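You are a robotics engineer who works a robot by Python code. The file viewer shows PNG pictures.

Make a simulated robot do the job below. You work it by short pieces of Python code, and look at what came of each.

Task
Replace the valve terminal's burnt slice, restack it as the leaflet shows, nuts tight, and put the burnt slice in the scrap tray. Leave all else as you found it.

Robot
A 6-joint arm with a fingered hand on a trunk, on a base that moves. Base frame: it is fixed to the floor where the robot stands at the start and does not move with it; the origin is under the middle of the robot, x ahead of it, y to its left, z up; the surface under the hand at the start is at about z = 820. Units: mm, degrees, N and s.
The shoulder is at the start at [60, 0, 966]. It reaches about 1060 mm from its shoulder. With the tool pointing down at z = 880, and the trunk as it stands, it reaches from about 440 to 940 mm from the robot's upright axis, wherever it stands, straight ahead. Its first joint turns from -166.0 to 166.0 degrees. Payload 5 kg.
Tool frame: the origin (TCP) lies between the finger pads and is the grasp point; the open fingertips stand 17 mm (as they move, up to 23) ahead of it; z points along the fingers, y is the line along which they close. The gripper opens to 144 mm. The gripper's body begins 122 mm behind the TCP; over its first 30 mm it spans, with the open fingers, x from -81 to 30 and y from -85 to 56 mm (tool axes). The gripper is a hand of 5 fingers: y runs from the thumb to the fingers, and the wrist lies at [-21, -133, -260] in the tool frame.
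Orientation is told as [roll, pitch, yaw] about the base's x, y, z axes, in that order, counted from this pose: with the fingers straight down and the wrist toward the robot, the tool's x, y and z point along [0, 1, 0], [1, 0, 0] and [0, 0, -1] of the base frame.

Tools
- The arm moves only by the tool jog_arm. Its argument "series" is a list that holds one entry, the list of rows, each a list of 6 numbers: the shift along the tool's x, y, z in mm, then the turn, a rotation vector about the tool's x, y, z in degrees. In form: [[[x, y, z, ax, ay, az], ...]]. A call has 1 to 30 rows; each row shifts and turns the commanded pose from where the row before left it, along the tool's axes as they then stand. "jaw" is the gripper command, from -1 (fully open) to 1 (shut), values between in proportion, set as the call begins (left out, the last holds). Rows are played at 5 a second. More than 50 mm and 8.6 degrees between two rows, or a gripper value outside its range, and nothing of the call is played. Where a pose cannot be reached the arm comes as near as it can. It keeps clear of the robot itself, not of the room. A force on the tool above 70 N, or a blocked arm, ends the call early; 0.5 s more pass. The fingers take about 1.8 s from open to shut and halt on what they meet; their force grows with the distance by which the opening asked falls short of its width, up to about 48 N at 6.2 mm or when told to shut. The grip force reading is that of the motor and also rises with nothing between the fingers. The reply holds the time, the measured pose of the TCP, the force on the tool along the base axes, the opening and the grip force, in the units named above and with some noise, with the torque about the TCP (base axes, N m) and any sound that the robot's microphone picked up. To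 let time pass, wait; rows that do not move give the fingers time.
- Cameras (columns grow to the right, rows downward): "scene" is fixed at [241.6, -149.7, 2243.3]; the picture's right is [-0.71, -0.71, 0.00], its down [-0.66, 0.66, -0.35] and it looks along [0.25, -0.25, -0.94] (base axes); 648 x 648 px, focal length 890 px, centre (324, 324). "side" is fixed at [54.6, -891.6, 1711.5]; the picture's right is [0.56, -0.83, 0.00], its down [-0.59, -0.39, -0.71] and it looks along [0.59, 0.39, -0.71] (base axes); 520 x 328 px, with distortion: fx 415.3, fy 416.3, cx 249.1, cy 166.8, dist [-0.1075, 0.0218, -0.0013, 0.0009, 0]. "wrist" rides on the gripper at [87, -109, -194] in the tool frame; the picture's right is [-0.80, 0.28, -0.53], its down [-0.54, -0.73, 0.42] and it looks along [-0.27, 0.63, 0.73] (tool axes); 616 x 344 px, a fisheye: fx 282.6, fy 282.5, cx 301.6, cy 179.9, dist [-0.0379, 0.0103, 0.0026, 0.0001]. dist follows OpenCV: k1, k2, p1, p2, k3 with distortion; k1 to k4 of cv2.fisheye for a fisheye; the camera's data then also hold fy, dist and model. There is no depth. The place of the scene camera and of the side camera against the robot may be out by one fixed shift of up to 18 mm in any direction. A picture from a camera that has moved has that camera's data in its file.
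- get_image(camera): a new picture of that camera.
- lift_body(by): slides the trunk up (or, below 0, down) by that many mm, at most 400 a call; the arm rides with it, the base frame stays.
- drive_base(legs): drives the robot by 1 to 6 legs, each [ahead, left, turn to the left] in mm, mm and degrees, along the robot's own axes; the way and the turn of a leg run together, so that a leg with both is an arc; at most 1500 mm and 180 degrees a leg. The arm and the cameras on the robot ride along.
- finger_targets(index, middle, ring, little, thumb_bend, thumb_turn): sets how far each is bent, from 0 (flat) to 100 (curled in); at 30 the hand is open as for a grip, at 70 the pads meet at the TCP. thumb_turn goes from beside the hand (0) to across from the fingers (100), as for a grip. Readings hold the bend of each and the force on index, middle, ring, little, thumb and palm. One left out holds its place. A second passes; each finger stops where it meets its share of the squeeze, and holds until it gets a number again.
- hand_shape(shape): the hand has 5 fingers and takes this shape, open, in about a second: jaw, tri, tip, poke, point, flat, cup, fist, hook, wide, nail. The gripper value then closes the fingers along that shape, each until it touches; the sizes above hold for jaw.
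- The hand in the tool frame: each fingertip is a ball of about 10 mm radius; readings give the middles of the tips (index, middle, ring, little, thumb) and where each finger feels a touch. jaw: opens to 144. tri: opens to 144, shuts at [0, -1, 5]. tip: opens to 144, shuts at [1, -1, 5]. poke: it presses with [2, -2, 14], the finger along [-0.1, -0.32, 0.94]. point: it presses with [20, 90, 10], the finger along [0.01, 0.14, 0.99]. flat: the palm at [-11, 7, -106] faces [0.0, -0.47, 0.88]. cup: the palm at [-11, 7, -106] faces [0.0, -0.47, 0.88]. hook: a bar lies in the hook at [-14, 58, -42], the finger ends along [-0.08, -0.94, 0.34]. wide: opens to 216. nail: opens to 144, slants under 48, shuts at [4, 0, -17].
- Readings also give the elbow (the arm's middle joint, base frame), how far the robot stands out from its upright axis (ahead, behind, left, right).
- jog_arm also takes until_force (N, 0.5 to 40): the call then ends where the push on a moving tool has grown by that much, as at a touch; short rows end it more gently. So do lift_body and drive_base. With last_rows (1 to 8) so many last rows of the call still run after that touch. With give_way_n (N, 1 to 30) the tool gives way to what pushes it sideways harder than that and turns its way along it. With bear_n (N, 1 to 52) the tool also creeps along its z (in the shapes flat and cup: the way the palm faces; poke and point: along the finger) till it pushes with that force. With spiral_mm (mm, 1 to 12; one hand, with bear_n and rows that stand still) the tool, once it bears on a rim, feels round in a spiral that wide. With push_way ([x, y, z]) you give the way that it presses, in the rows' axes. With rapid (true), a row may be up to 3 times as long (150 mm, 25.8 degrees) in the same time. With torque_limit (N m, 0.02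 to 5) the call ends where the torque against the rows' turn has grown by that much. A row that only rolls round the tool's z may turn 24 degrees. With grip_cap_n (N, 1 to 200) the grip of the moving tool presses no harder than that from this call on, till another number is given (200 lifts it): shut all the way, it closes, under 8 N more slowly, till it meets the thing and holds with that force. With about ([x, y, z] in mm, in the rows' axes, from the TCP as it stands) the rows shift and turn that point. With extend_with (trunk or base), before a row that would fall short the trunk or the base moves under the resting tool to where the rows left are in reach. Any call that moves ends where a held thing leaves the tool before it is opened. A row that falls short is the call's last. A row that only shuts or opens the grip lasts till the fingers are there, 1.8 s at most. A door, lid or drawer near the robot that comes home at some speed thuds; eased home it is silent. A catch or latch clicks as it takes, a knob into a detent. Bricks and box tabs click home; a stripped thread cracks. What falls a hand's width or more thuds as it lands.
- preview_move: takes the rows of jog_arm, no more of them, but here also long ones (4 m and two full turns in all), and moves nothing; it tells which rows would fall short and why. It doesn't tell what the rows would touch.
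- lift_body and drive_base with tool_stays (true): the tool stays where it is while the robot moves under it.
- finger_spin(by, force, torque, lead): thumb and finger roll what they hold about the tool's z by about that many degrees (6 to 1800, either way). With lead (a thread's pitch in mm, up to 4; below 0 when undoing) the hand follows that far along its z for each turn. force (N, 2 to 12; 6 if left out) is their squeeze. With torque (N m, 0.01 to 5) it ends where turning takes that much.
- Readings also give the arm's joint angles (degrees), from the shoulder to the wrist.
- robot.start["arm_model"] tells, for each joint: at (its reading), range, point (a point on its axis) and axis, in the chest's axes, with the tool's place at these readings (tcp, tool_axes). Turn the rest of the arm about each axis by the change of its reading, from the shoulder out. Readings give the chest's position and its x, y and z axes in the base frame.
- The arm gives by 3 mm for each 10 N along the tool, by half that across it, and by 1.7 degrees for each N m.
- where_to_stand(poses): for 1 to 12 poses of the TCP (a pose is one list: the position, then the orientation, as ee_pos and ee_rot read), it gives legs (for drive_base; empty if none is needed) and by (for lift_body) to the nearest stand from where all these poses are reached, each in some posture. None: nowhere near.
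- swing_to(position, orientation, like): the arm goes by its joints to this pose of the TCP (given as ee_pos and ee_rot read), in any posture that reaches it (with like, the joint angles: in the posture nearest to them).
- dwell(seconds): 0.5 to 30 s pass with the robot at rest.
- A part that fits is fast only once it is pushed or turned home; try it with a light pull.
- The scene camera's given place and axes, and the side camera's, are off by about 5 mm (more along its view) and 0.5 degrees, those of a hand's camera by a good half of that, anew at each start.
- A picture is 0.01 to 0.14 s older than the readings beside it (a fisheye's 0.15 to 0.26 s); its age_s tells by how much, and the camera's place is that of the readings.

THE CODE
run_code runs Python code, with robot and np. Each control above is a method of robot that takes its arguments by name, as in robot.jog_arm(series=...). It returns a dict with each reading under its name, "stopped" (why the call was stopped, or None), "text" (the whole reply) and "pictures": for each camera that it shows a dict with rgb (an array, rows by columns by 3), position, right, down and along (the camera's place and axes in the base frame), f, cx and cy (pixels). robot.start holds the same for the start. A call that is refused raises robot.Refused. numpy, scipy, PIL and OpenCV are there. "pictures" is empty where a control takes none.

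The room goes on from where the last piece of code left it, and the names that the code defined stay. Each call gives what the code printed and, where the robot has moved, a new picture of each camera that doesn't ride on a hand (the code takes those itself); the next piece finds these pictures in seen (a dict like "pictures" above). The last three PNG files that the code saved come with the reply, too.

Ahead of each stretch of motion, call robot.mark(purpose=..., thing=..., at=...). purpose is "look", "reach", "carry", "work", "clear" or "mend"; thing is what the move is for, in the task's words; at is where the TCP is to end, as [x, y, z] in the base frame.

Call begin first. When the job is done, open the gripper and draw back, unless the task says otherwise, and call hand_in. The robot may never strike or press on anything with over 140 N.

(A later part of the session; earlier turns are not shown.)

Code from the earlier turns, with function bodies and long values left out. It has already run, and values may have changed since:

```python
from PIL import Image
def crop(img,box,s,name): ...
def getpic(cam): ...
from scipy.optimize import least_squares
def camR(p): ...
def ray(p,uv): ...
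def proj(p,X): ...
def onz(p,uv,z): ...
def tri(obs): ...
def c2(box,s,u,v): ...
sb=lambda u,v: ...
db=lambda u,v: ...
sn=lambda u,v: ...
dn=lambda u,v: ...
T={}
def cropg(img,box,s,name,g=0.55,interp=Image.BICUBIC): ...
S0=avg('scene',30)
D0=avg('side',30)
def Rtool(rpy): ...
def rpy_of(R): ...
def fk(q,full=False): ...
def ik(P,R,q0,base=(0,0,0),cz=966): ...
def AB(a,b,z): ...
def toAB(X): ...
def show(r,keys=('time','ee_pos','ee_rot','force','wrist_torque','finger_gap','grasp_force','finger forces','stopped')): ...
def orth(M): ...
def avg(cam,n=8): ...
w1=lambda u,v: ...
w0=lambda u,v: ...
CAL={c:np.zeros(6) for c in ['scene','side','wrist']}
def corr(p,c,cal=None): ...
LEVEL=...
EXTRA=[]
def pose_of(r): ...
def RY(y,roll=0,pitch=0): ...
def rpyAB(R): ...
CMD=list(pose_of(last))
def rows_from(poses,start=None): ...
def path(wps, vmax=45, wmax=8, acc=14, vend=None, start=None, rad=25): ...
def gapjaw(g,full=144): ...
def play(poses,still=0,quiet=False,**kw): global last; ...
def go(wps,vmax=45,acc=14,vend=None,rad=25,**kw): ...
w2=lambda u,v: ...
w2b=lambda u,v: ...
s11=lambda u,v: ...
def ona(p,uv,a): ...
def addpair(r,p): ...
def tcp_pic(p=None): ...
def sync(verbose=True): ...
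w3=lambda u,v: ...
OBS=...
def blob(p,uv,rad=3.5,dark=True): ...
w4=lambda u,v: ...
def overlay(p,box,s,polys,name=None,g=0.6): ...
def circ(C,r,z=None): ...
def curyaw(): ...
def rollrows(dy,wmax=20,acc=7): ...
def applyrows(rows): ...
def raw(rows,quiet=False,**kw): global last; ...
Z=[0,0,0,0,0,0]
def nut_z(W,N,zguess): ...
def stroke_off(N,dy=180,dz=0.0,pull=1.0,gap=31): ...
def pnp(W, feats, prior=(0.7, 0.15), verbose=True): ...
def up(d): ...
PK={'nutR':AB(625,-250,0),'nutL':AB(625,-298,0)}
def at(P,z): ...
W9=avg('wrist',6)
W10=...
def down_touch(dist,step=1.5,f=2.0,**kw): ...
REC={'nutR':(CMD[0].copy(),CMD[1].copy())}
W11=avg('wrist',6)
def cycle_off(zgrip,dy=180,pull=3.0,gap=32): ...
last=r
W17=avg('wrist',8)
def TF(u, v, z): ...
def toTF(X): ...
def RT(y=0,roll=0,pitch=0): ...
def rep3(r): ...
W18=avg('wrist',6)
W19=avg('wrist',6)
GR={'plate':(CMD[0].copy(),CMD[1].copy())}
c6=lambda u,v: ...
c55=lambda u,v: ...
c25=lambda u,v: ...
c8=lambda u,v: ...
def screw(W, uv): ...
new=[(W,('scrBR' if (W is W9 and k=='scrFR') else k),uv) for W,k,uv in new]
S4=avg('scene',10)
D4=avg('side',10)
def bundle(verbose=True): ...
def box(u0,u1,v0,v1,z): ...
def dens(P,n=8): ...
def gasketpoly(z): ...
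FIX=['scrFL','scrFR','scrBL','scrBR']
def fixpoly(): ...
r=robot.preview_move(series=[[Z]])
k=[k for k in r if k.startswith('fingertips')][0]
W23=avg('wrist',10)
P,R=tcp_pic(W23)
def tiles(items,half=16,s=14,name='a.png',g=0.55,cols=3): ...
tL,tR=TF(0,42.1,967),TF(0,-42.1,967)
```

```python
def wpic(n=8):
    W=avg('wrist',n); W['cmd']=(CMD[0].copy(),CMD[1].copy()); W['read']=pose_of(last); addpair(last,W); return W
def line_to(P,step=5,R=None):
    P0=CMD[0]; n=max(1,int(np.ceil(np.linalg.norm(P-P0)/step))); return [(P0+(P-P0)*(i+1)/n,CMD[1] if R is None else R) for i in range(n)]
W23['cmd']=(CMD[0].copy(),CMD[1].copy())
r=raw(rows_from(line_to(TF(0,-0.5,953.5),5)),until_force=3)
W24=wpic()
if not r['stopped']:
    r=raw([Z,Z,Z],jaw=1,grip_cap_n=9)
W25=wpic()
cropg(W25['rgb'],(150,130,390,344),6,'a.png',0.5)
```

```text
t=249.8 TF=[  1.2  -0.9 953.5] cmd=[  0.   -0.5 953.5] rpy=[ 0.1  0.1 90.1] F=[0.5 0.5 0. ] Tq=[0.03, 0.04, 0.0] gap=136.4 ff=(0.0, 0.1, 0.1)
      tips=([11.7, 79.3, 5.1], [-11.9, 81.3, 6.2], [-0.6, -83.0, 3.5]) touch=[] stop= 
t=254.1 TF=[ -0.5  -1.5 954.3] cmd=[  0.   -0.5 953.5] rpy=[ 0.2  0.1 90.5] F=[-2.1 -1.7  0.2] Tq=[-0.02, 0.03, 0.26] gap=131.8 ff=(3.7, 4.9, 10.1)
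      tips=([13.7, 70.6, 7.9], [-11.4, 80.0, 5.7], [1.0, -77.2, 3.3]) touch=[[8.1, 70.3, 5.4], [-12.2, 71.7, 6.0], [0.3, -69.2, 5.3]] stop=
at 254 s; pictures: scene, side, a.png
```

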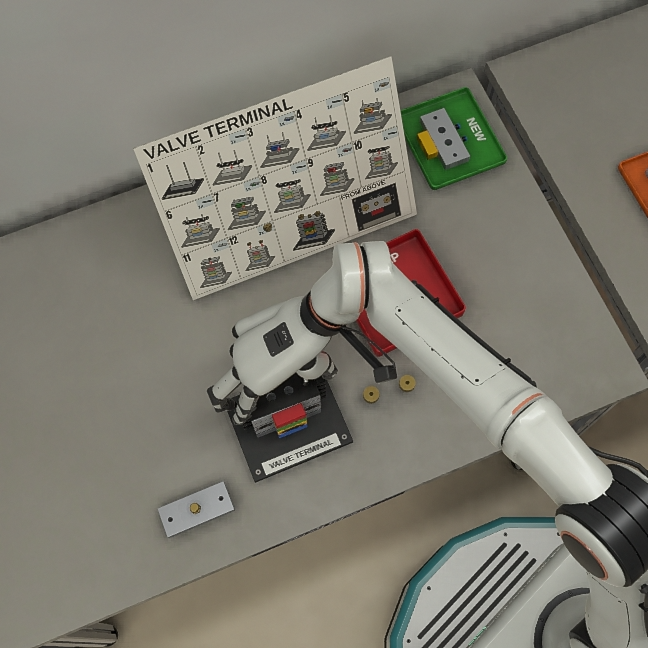

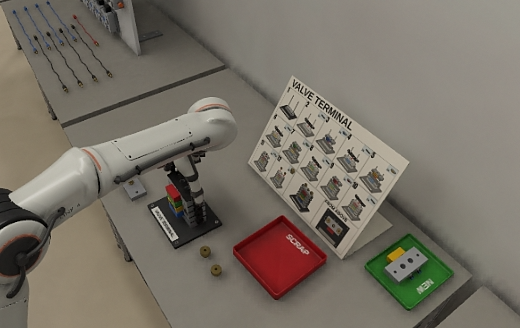

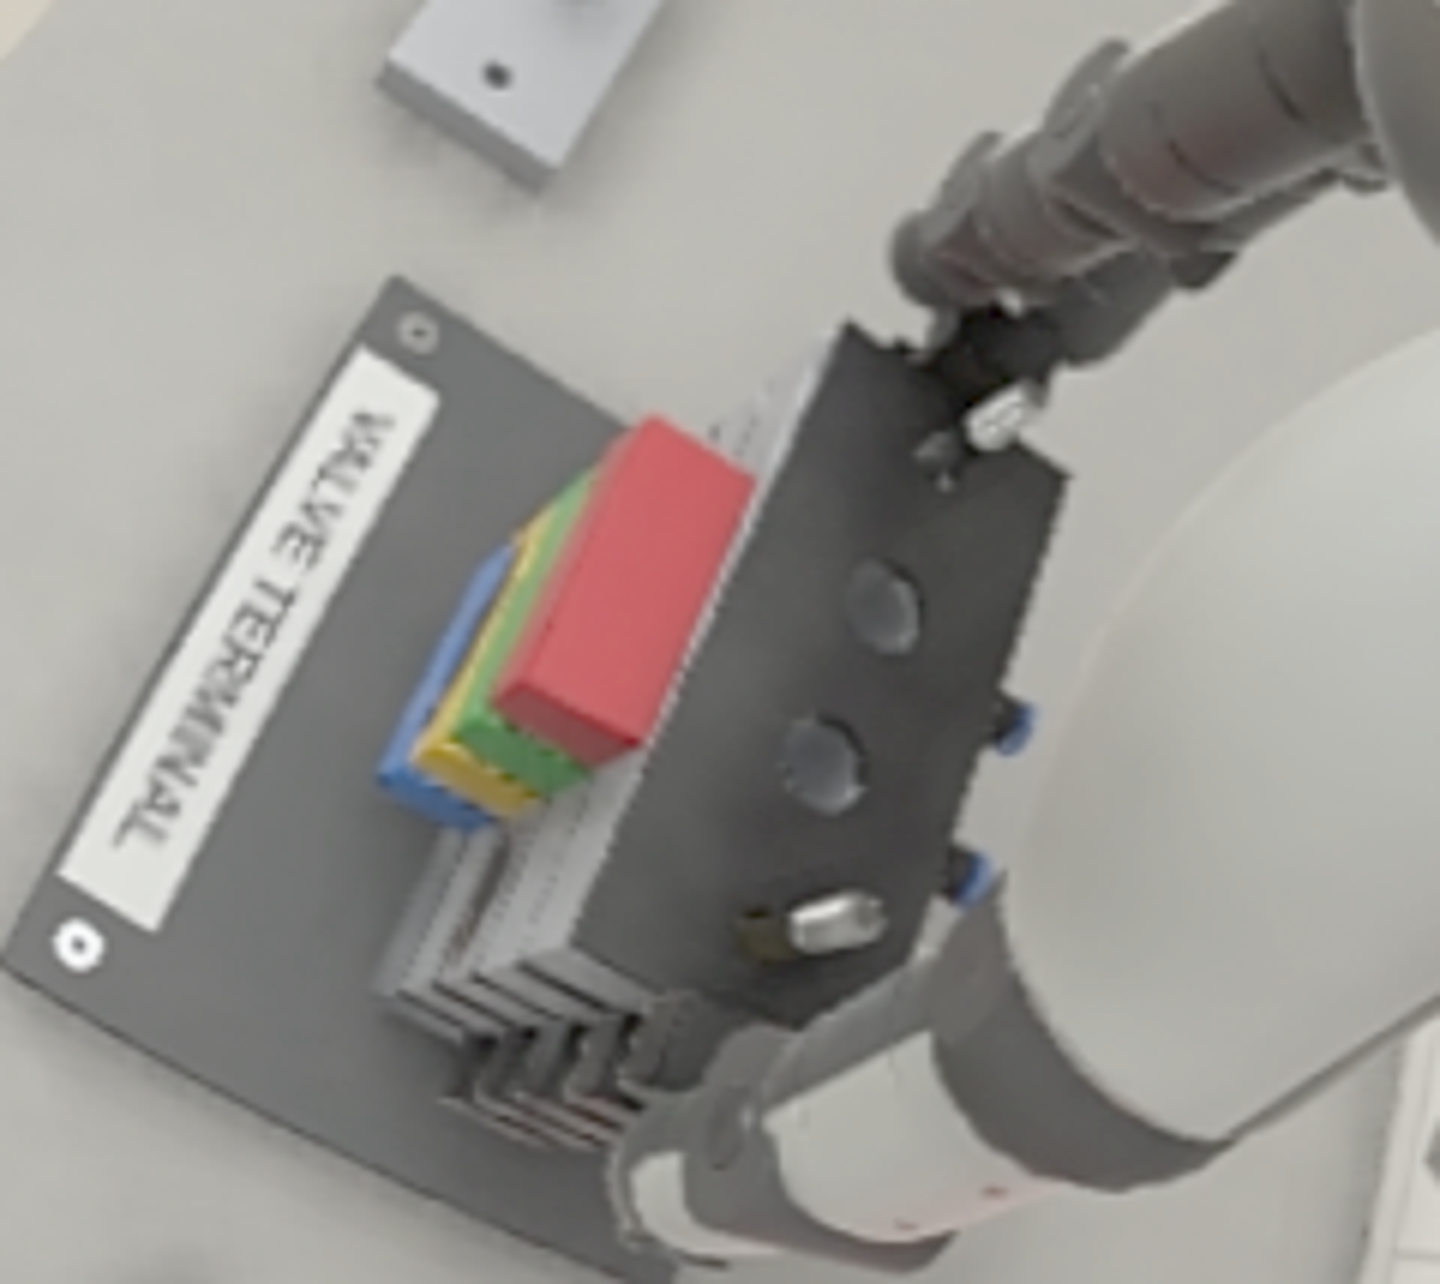

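```python
robot.mark(purpose='mend',thing='top gasket',at=TF(0,-0.5,953.5).tolist())
r=raw([Z,Z],jaw=-1)
r=go([(TF(0,0,986),RT(90))],vmax=16,acc=8)
r=robot.hand_shape(shape='tip'); last=r; rep3(r)
W26=wpic()
r=robot.preview_move(series=[[Z]]); k=[k for k in r if k.startswith('fingertips')][0]; print([toTF(np.array(p)) for p in r[k]])
overlay(corr(W26,'wrist'),(130,130,400,344),5.5,gasketpoly(938)+fixpoly(),'a.png',0.5)
```

```text
t=256.2 TF=[ -0.4  -1.3 954. ] cmd=[  0.   -0.5 953.5] rpy=[ 0.3  0.2 90.5] F=[-1.2 -0.8 -0.1] Tq=[-0.01, 0.02, 0.0] gap=140.7 ff=(0.0, 0.0, 0.0)
      tips=([12.2, 79.1, 6.1], [-13.1, 81.7, 5.1], [0.1, -83.7, 3.5]) touch=[] stop= 
t=257.7 TF=[ -0.5   0.5 987.3] cmd=[  0.   0. 986.] rpy=[ 0.3  0.2 90.5] F=[-0.8  0.3  0.4] Tq=[-0.03, -0.02, 0.0] gap=140.8 ff=(0.0, 0.0, 0.0)
      tips=([12.2, 79.1, 6.1], [-13.1, 81.7, 5.1], [0.1, -83.7, 3.5]) touch=[] stop= 
t=258.6 TF=[ -0.6   0.5 987.4] cmd=[  0.   0. 986.] rpy=[ 0.3  0.2 90.5] F=[-0.1 -0.2  0.7] Tq=[0.01, 0.01, 0.0] gap=139.2 ff=(0.0, 0.0, 0.0)
      tips=([1.3, 80.7, 3.7], [-12.3, -5.3, -59.9], [0.1, -83.7, 3.5]) touch=[] stop= 
[array([ -1. ,  81.1, 982. ]), array([  12.6,   -5.1, 1046. ]), array([  36.1,   -9.6, 1064. ]), array([  52.1,  -11.7, 1073. ]), array([ -0.9, -83. , 983. ])]
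at 259 s; pictures: scene, side, a.png
```

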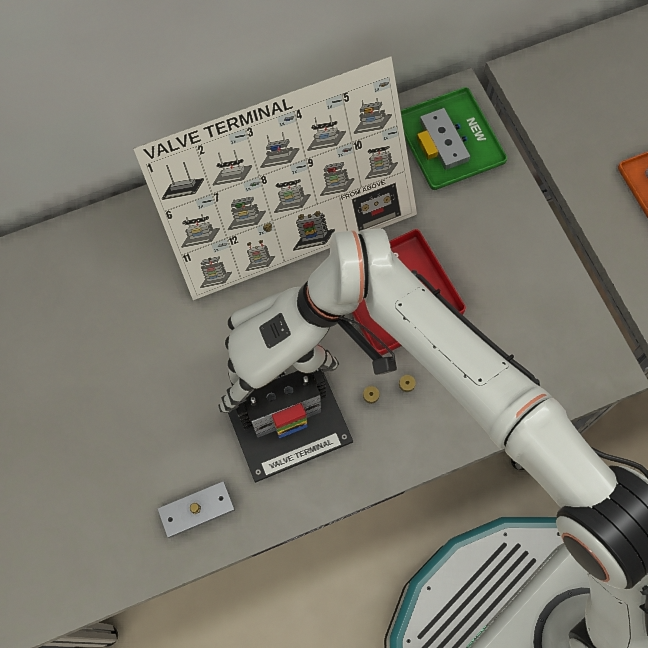

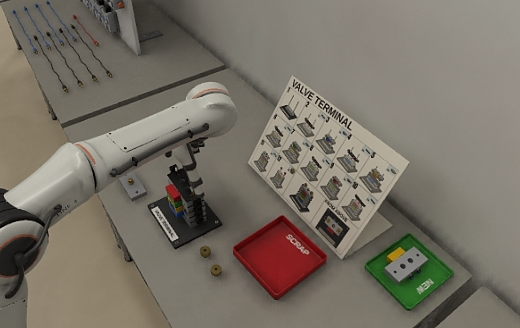

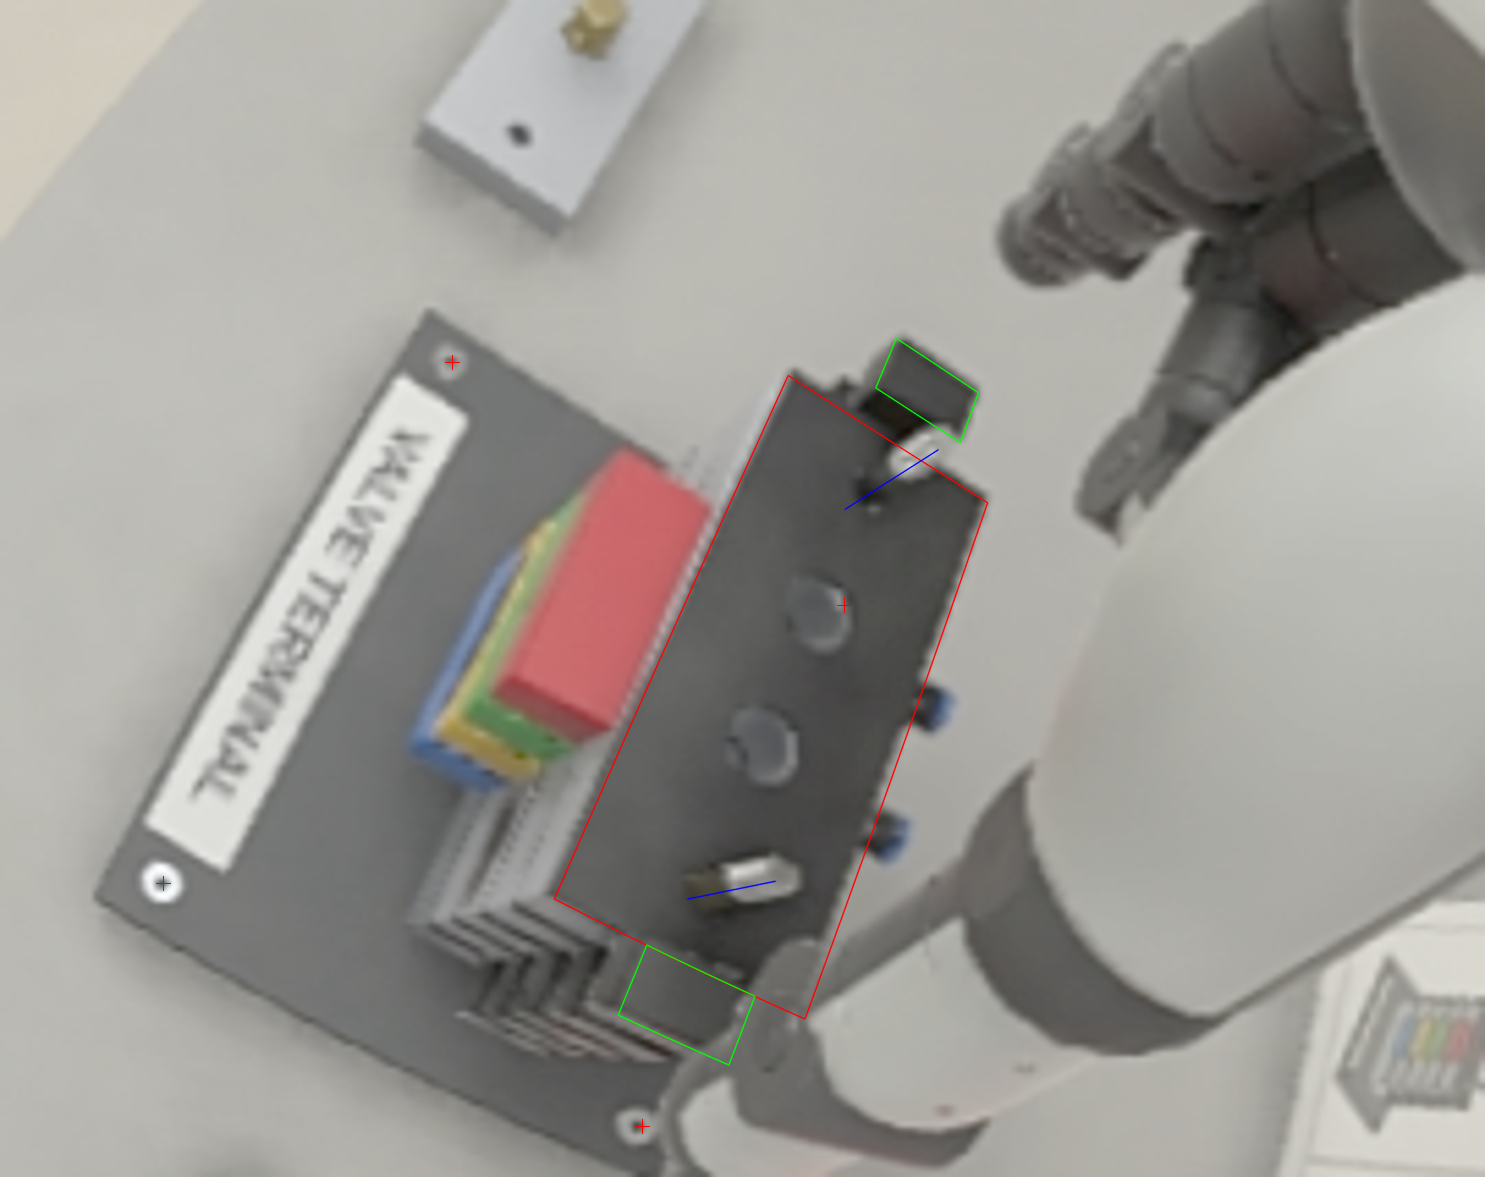

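```python
robot.mark(purpose='reach',thing='top gasket',at=TF(0.3,0,953).tolist())
r=raw(rows_from(line_to(TF(0.3,0,953),5)),until_force=3)
if not r['stopped']:
    r=raw([Z,Z,Z],jaw=1,grip_cap_n=9)
W27=wpic()
cropg(W27['rgb'],(150,130,390,344),6,'a.png',0.5)
```

```text
t=260.4 TF=[  1.2   0.6 953.3] cmd=[  0.3  -0.  953. ] rpy=[ 0.3  0.3 90.6] F=[-0.9 -0.  -0.5] Tq=[0.01, -0.01, 0.0] gap=139.2 ff=(0.1, 0.0, 0.1)
      tips=([1.3, 80.7, 3.7], [-12.5, -5.9, -67.5], [0.1, -83.7, 3.5]) touch=[] stop= 
t=261.9 TF=[  0.7   0.4 953.8] cmd=[  0.3  -0.  953. ] rpy=[ 0.3  0.2 90.6] F=[ 0.  -0.8  0.8] Tq=[0.09, 0.03, 0.01] gap=131.8 ff=(9.6, 0.0, 10.5)
      tips=([0.0, 77.5, 5.8], [-12.6, -5.8, -79.9], [0.2, -78.7, 3.8]) touch=[[1.0, 69.7, 5.7], [-0.6, -70.0, 4.9]] stop=
at 262 s; pictures: scene, side, a.png
```

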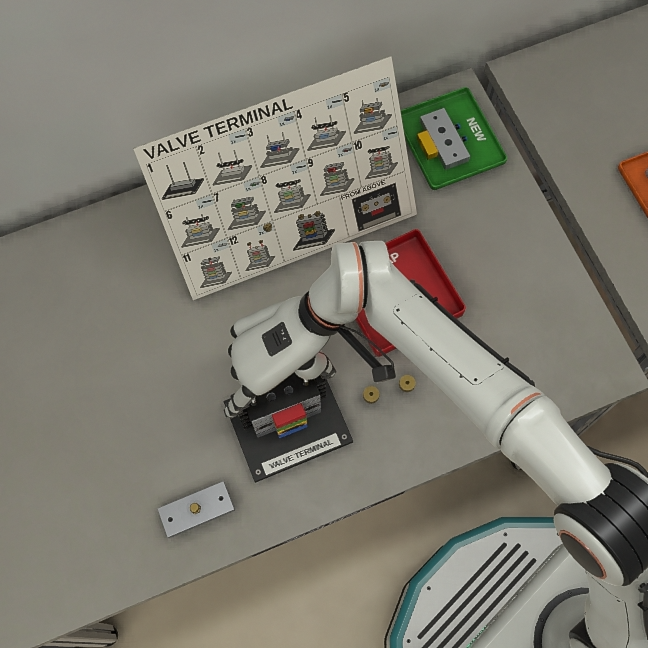

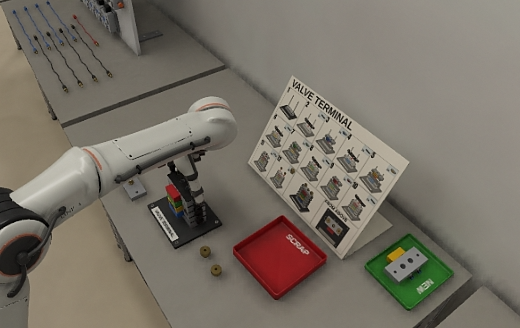

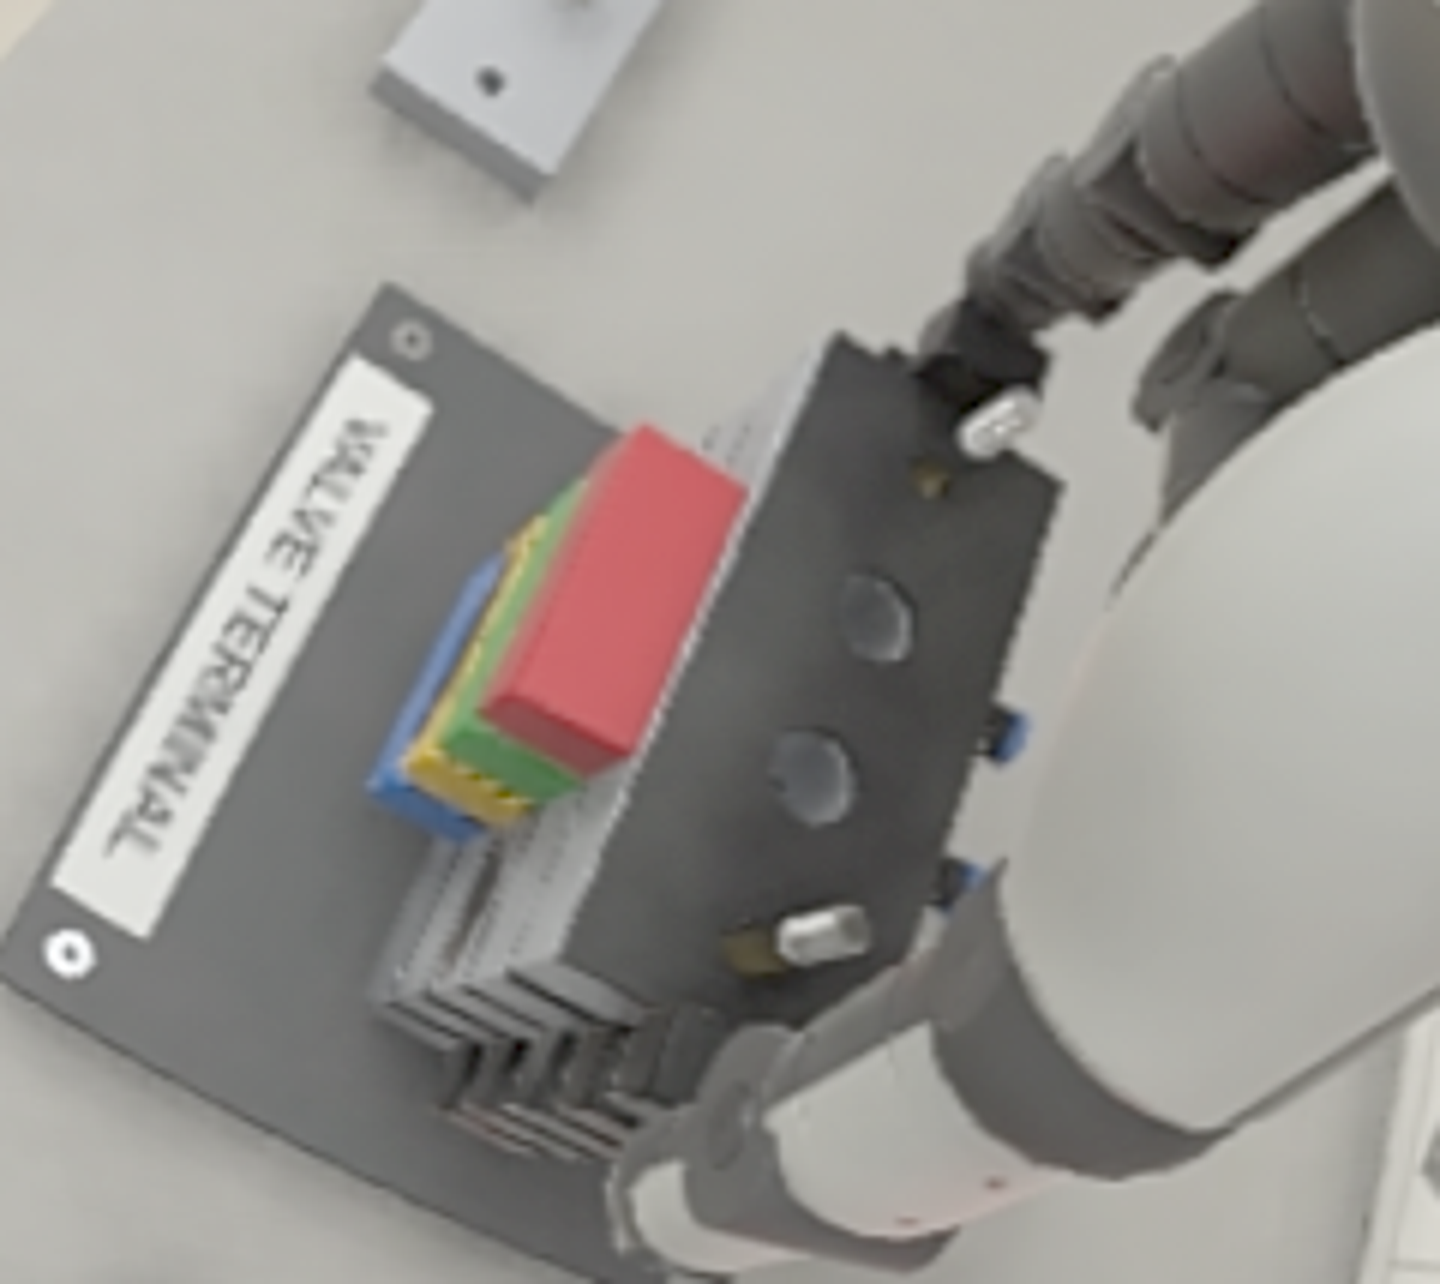

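```python
PK['g5']=AB(600,-450,0)
GR['g5']=(CMD[0].copy(),CMD[1].copy())
robot.mark(purpose='carry',thing='top gasket',at=at(PK['g5'],837).tolist())
r=raw(rows_from([up(d) for d in (2,5,9,14,19,24,29,33,36)])+[Z,Z],until_force=4)
W28=wpic()
cropg(W28['rgb'],(150,130,390,344),6,'a.png',0.5)
```

```text
t=264.4 TF=[  0.3   1.  990.1] cmd=[  0.3  -0.  989. ] rpy=[ 0.1  0.3 90.5] F=[-0.2  0.4  0.2] Tq=[-0.01, 0.04, -0.02] gap=131.9 ff=(9.6, 0.1, 9.8)
      tips=([0.0, 77.5, 5.8], [-11.0, -3.4, -82.5], [0.2, -78.7, 3.8]) touch=[[1.7, 69.5, 6.2], [-0.2, -70.0, 5.8]] stop=
at 264 s; pictures: scene, side, a.png
```

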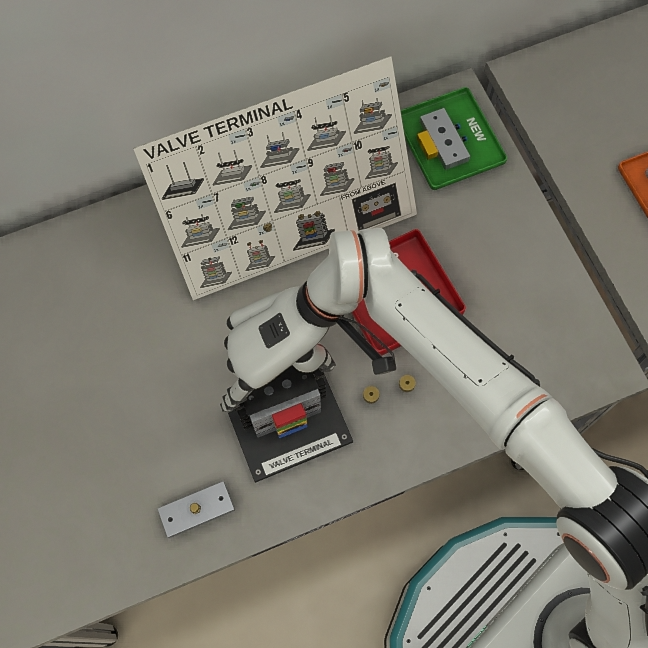

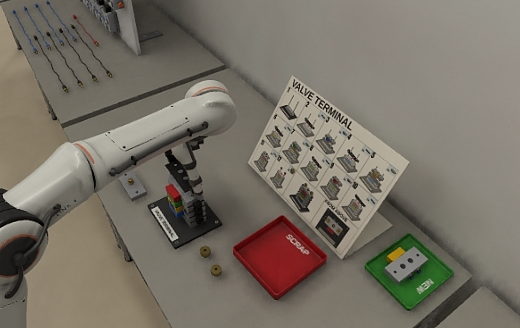

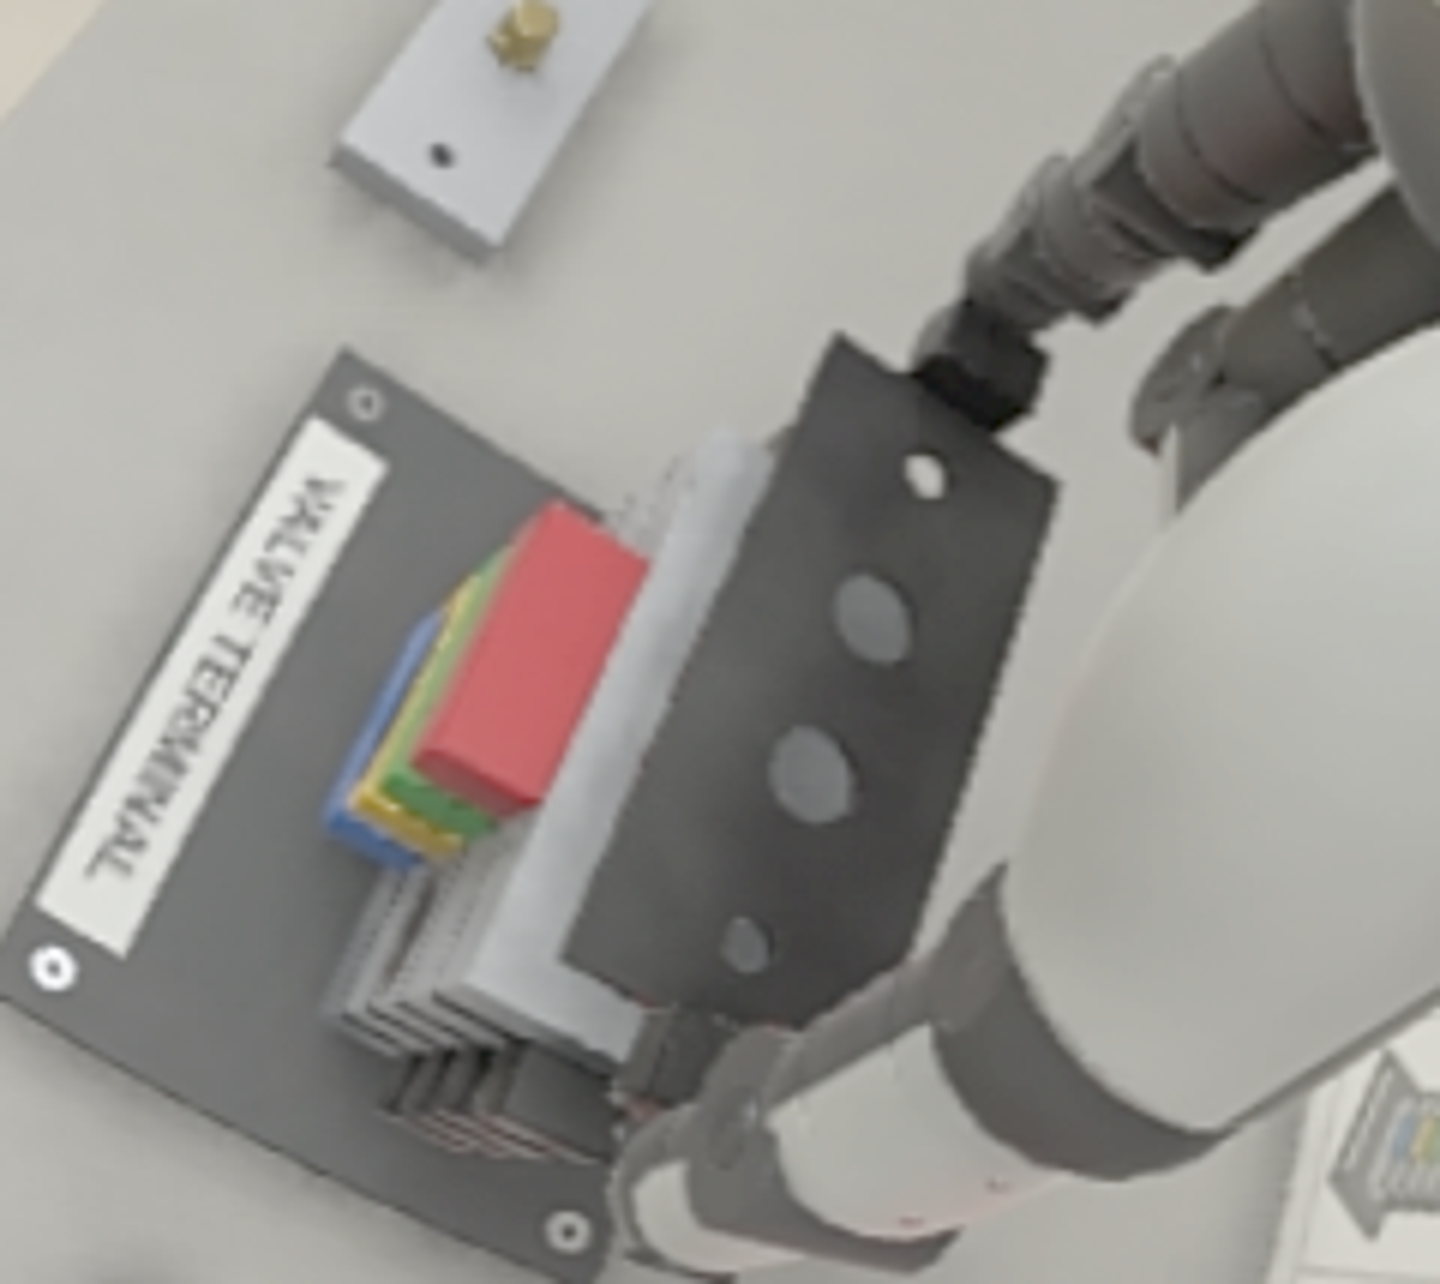

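```python
PK['g5']=AB(785,-108,0)
robot.mark(purpose='carry',thing='top gasket',at=at(PK['g5'],837).tolist())
r=go([up(10),(at(PK['g5'],995),RT(90)),(at(PK['g5'],846),RT(90))],rad=35,vmax=40)
r=down_touch(14,step=1.6,f=1.8)
W29=wpic(6); cropg(W29['rgb'],(150,130,390,344),6,'a.png',0.5)
```

```text
t=266.9 TF=[131.9  -0.6 846.8] cmd=[130.3  -0.8 846. ] rpy=[ 0.1  0.2 90.4] F=[-0.  -0.4 -0.8] Tq=[-0.02, 0.02, 0.0] gap=132.2 ff=(9.6, 0.0, 9.9)
      tips=([0.0, 77.5, 5.8], [-11.0, -3.4, -82.5], [-0.2, -78.2, 3.9]) touch=[[0.7, 70.0, 6.2], [0.2, -69.9, 5.1]] stop= 
t=268.7 TF=[130.1  -2.1 839.7] cmd=[130.1  -2.1 839.7] rpy=[ 0.1 -0.1 90.5] F=[-0.5  0.3  0.6] Tq=[0.07, 0.01, 0.0] gap=132.6 ff=(9.9, 0.1, 9.9)
      tips=([0.0, 77.5, 5.8], [-11.0, -3.4, -82.5], [-0.2, -78.2, 3.9]) touch=[[1.0, 68.8, 6.5], [-0.2, -70.5, 5.0]] stop=stopped in row 7: the force on the tool changed by as much as was aske
at 269 s; pictures: scene, side, a.png
```

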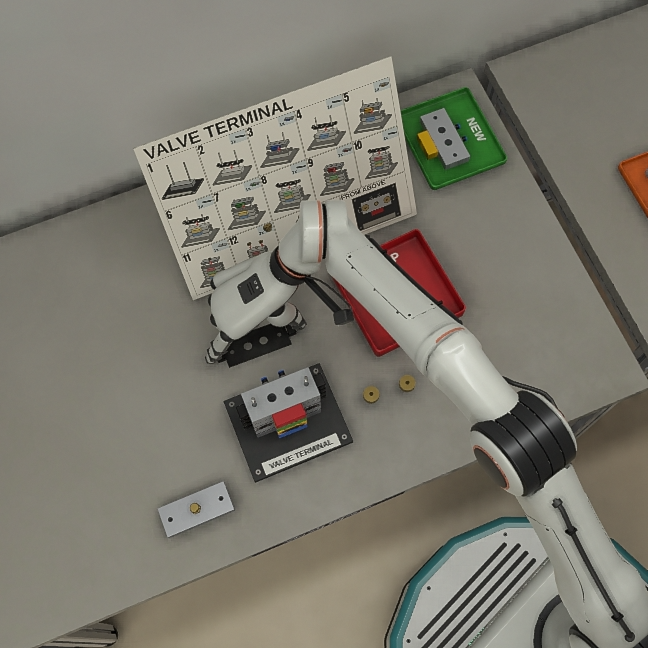

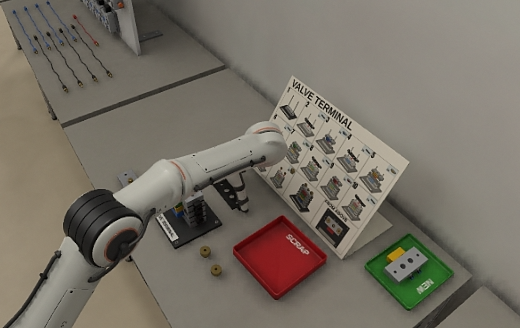

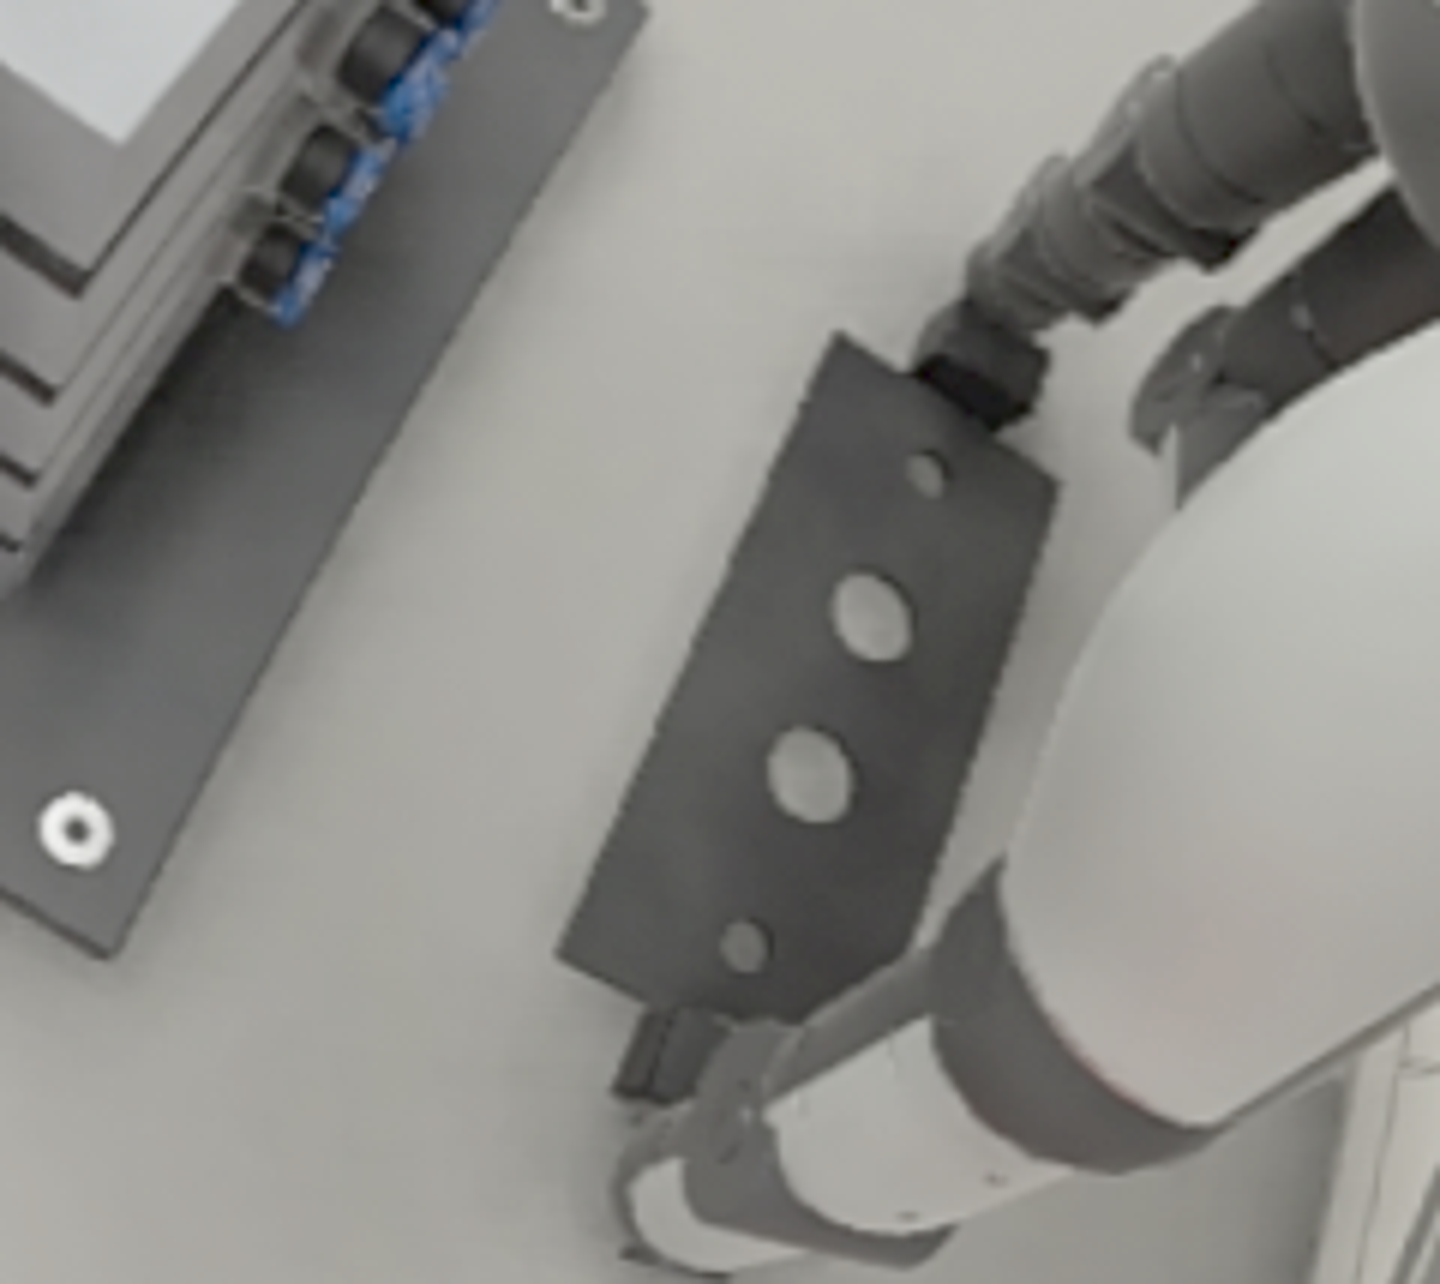

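```python
def sync_cmd(verbose=True):
    # read the controller's commanded position back from a preview (moves nothing)
    d=[]
    for s in (0,0.33,0.67):
        row=[float(v) for v in np.r_[CMD[1].T@np.array([s,s,s]),0,0,0]]
        r=robot.preview_move(series=[[row]]); k=[k for k in r if k.startswith('fingertips')][0]
        d.append(np.array(r[k])-(CMD[0]+s+np.array(last['fingertips'])@CMD[1].T))
    d=np.concatenate(d); o=d.mean(0)
    if verbose: print('cmd offset',np.round(toAB(o),2).tolist(),'sd',np.round(d.std(0),2).tolist())
    CMD[0]=CMD[0]+o
sync_cmd()
REC['g5']=(CMD[0].copy(),CMD[1].copy()); print(toTF(CMD[0]))
robot.mark(purpose='clear',thing='top gasket',at=at(PK['g5'],900).tolist())
r=raw([Z],jaw=-1)
W30=wpic(6); cropg(W30['rgb'],(150,130,390,344),6,'a.png',0.5)
```

```text
cmd offset [-0.51, 0.07, -0.3] sd [0.61, 0.41, 0.47]
[129.8  -0.7 839.4]
t=270.0 TF=[130.1  -2.3 839.4] cmd=[129.8  -0.7 839.4] rpy=[ 0.   0.1 90.3] F=[-0.2  0.1  0.1] Tq=[0.0, -0.01, -0.03] gap=140.7 ff=(0.1, 0.0, 0.1)
      tips=([-0.1, 80.0, 4.1], [-12.1, -3.3, -78.5], [-0.2, -84.3, 2.9]) touch=[] stop=
at 270 s; pictures: scene, side, a.png
```

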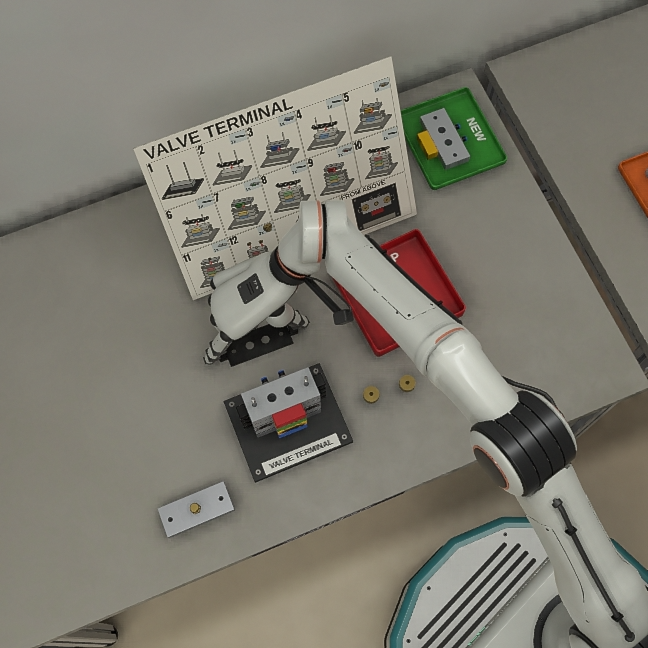

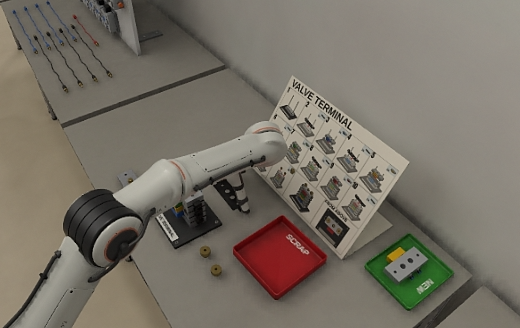

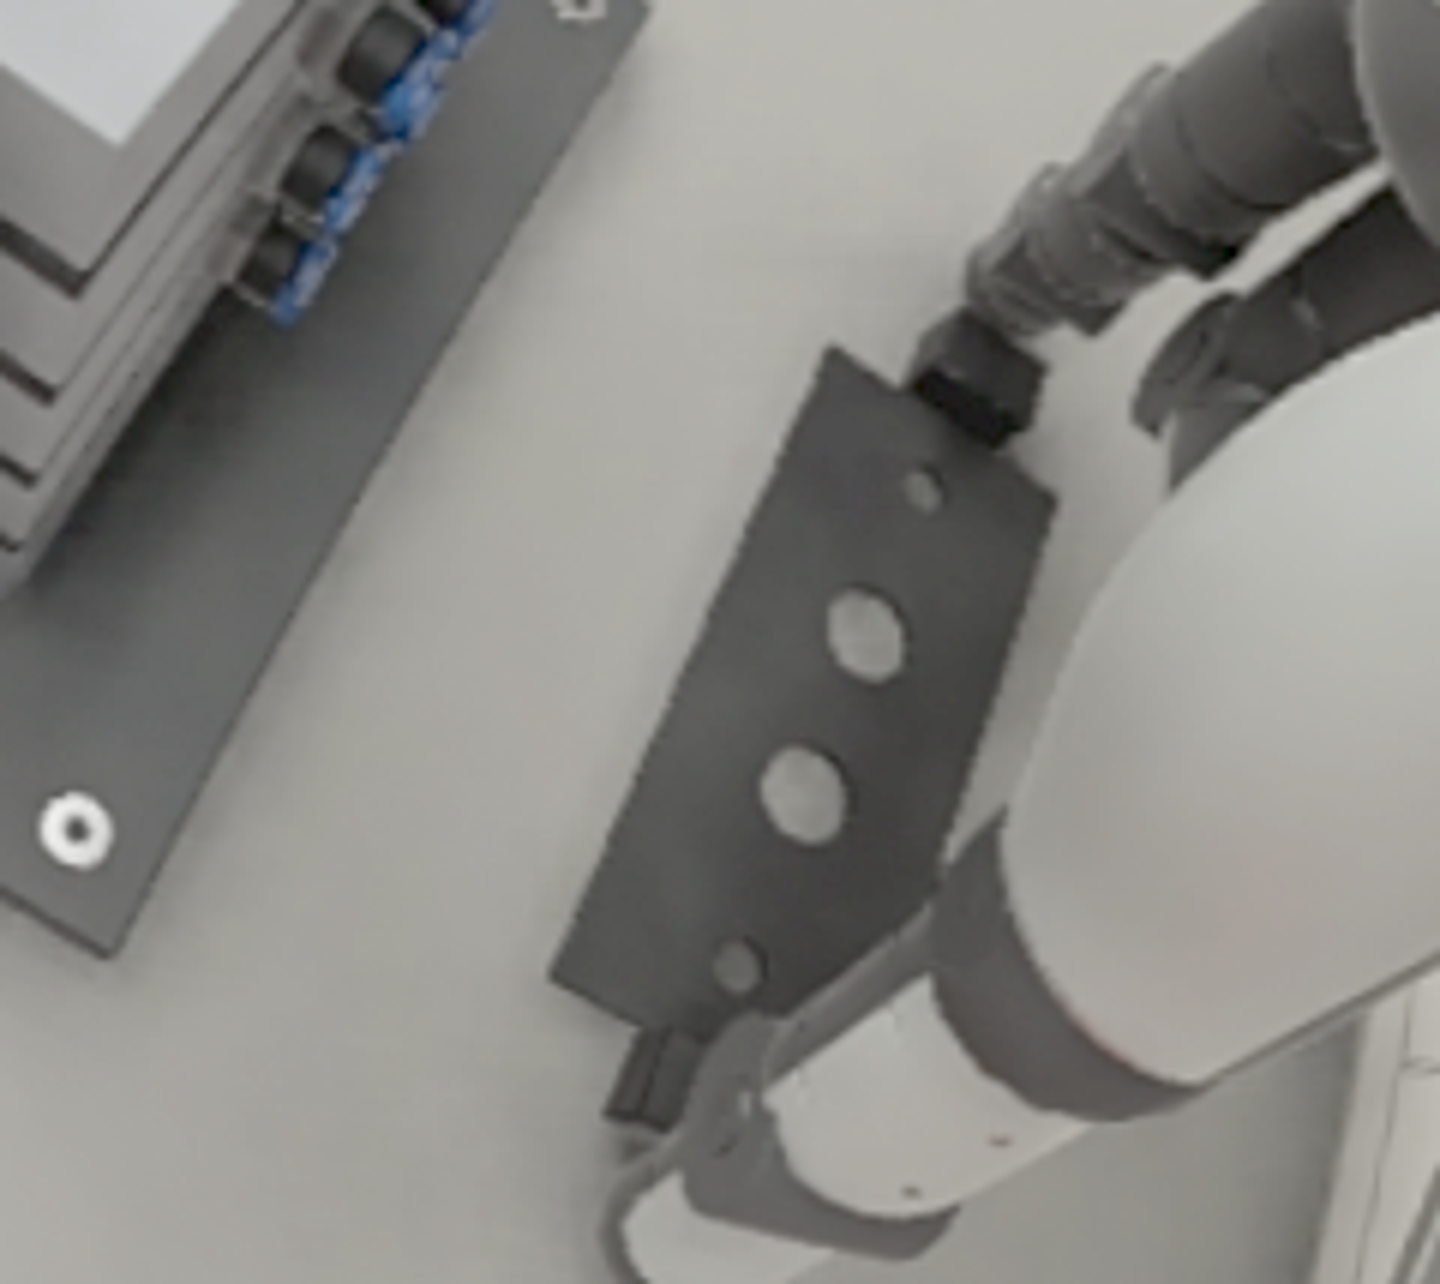

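```python
robot.mark(purpose='reach',thing='red slice',at=TF(-5,0,934).tolist())
r=go([up(60),(at(PK['g5'],1000),RT(80)),(TF(-5,0,1005),RT(8)),(TF(-5,0,990),RT(0))],rad=40)
r=robot.hand_shape(shape='tri'); last=r; rep3(r)
W31=wpic()
def slicepoly(z,du=0,dv=0):
    o=[(dens(box(-24+du,24+du,-55+dv,55+dv,z+20)),(255,0,0)),(dens(box(-45+du,-24+du,-24+dv,24+dv,z+18)),(0,255,0))]
    for v in (-42.1,42.1): o.append((circ(TF(du,v+dv,z+20),3.8),(255,255,0)))
    for v in (-14,14): o.append((np.array([TF(24+du,v+dv,z+10),TF(38+du,v+dv,z+10)]),(255,0,255)))
    return o
overlay(corr(W31,'wrist'),(130,130,400,344),5.5,slicepoly(918)+fixpoly(),'a.png',0.6)
# port geometry from earlier views
print(toTF(tri([(corr(W23,'wrist'),c55(968,700)),(corr(S0,'scene'),s11(428,252))])[0]),toTF(tri([(corr(W23,'wrist'),c55(927,830)),(corr(S0,'scene'),s11(614,176))])[0]))
```

```text
t=273.9 TF=[ -4.5   0.6 989.8] cmd=[ -5.  -0. 990.] rpy=[-0.1  0.   0.2] F=[ 0.5  0.2 -0.6] Tq=[0.01, -0.04, 0.0] gap=133.5 ff=(0.0, 0.1, 0.0)
      tips=([-0.1, 80.0, 4.1], [-13.1, -5.6, -66.5], [0.1, -82.7, 1.1]) touch=[] stop= 
t=275.1 TF=[ -4.5   0.3 989.8] cmd=[ -5.  -0. 990.] rpy=[0.  0.  0.3] F=[-0.3 -0.3 -0.7] Tq=[-0.01, 0.01, 0.02] gap=135.5 ff=(0.0, 0.1, 0.1)
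      tips=([11.6, 80.0, 5.0], [-13.3, 75.7, 5.0], [0.0, -81.5, 3.1]) touch=[] stop= 
[ 34.   14.6 933.7] [ 34.  -13.2 934.2]
at 275 s; pictures: scene, side, a.png
```

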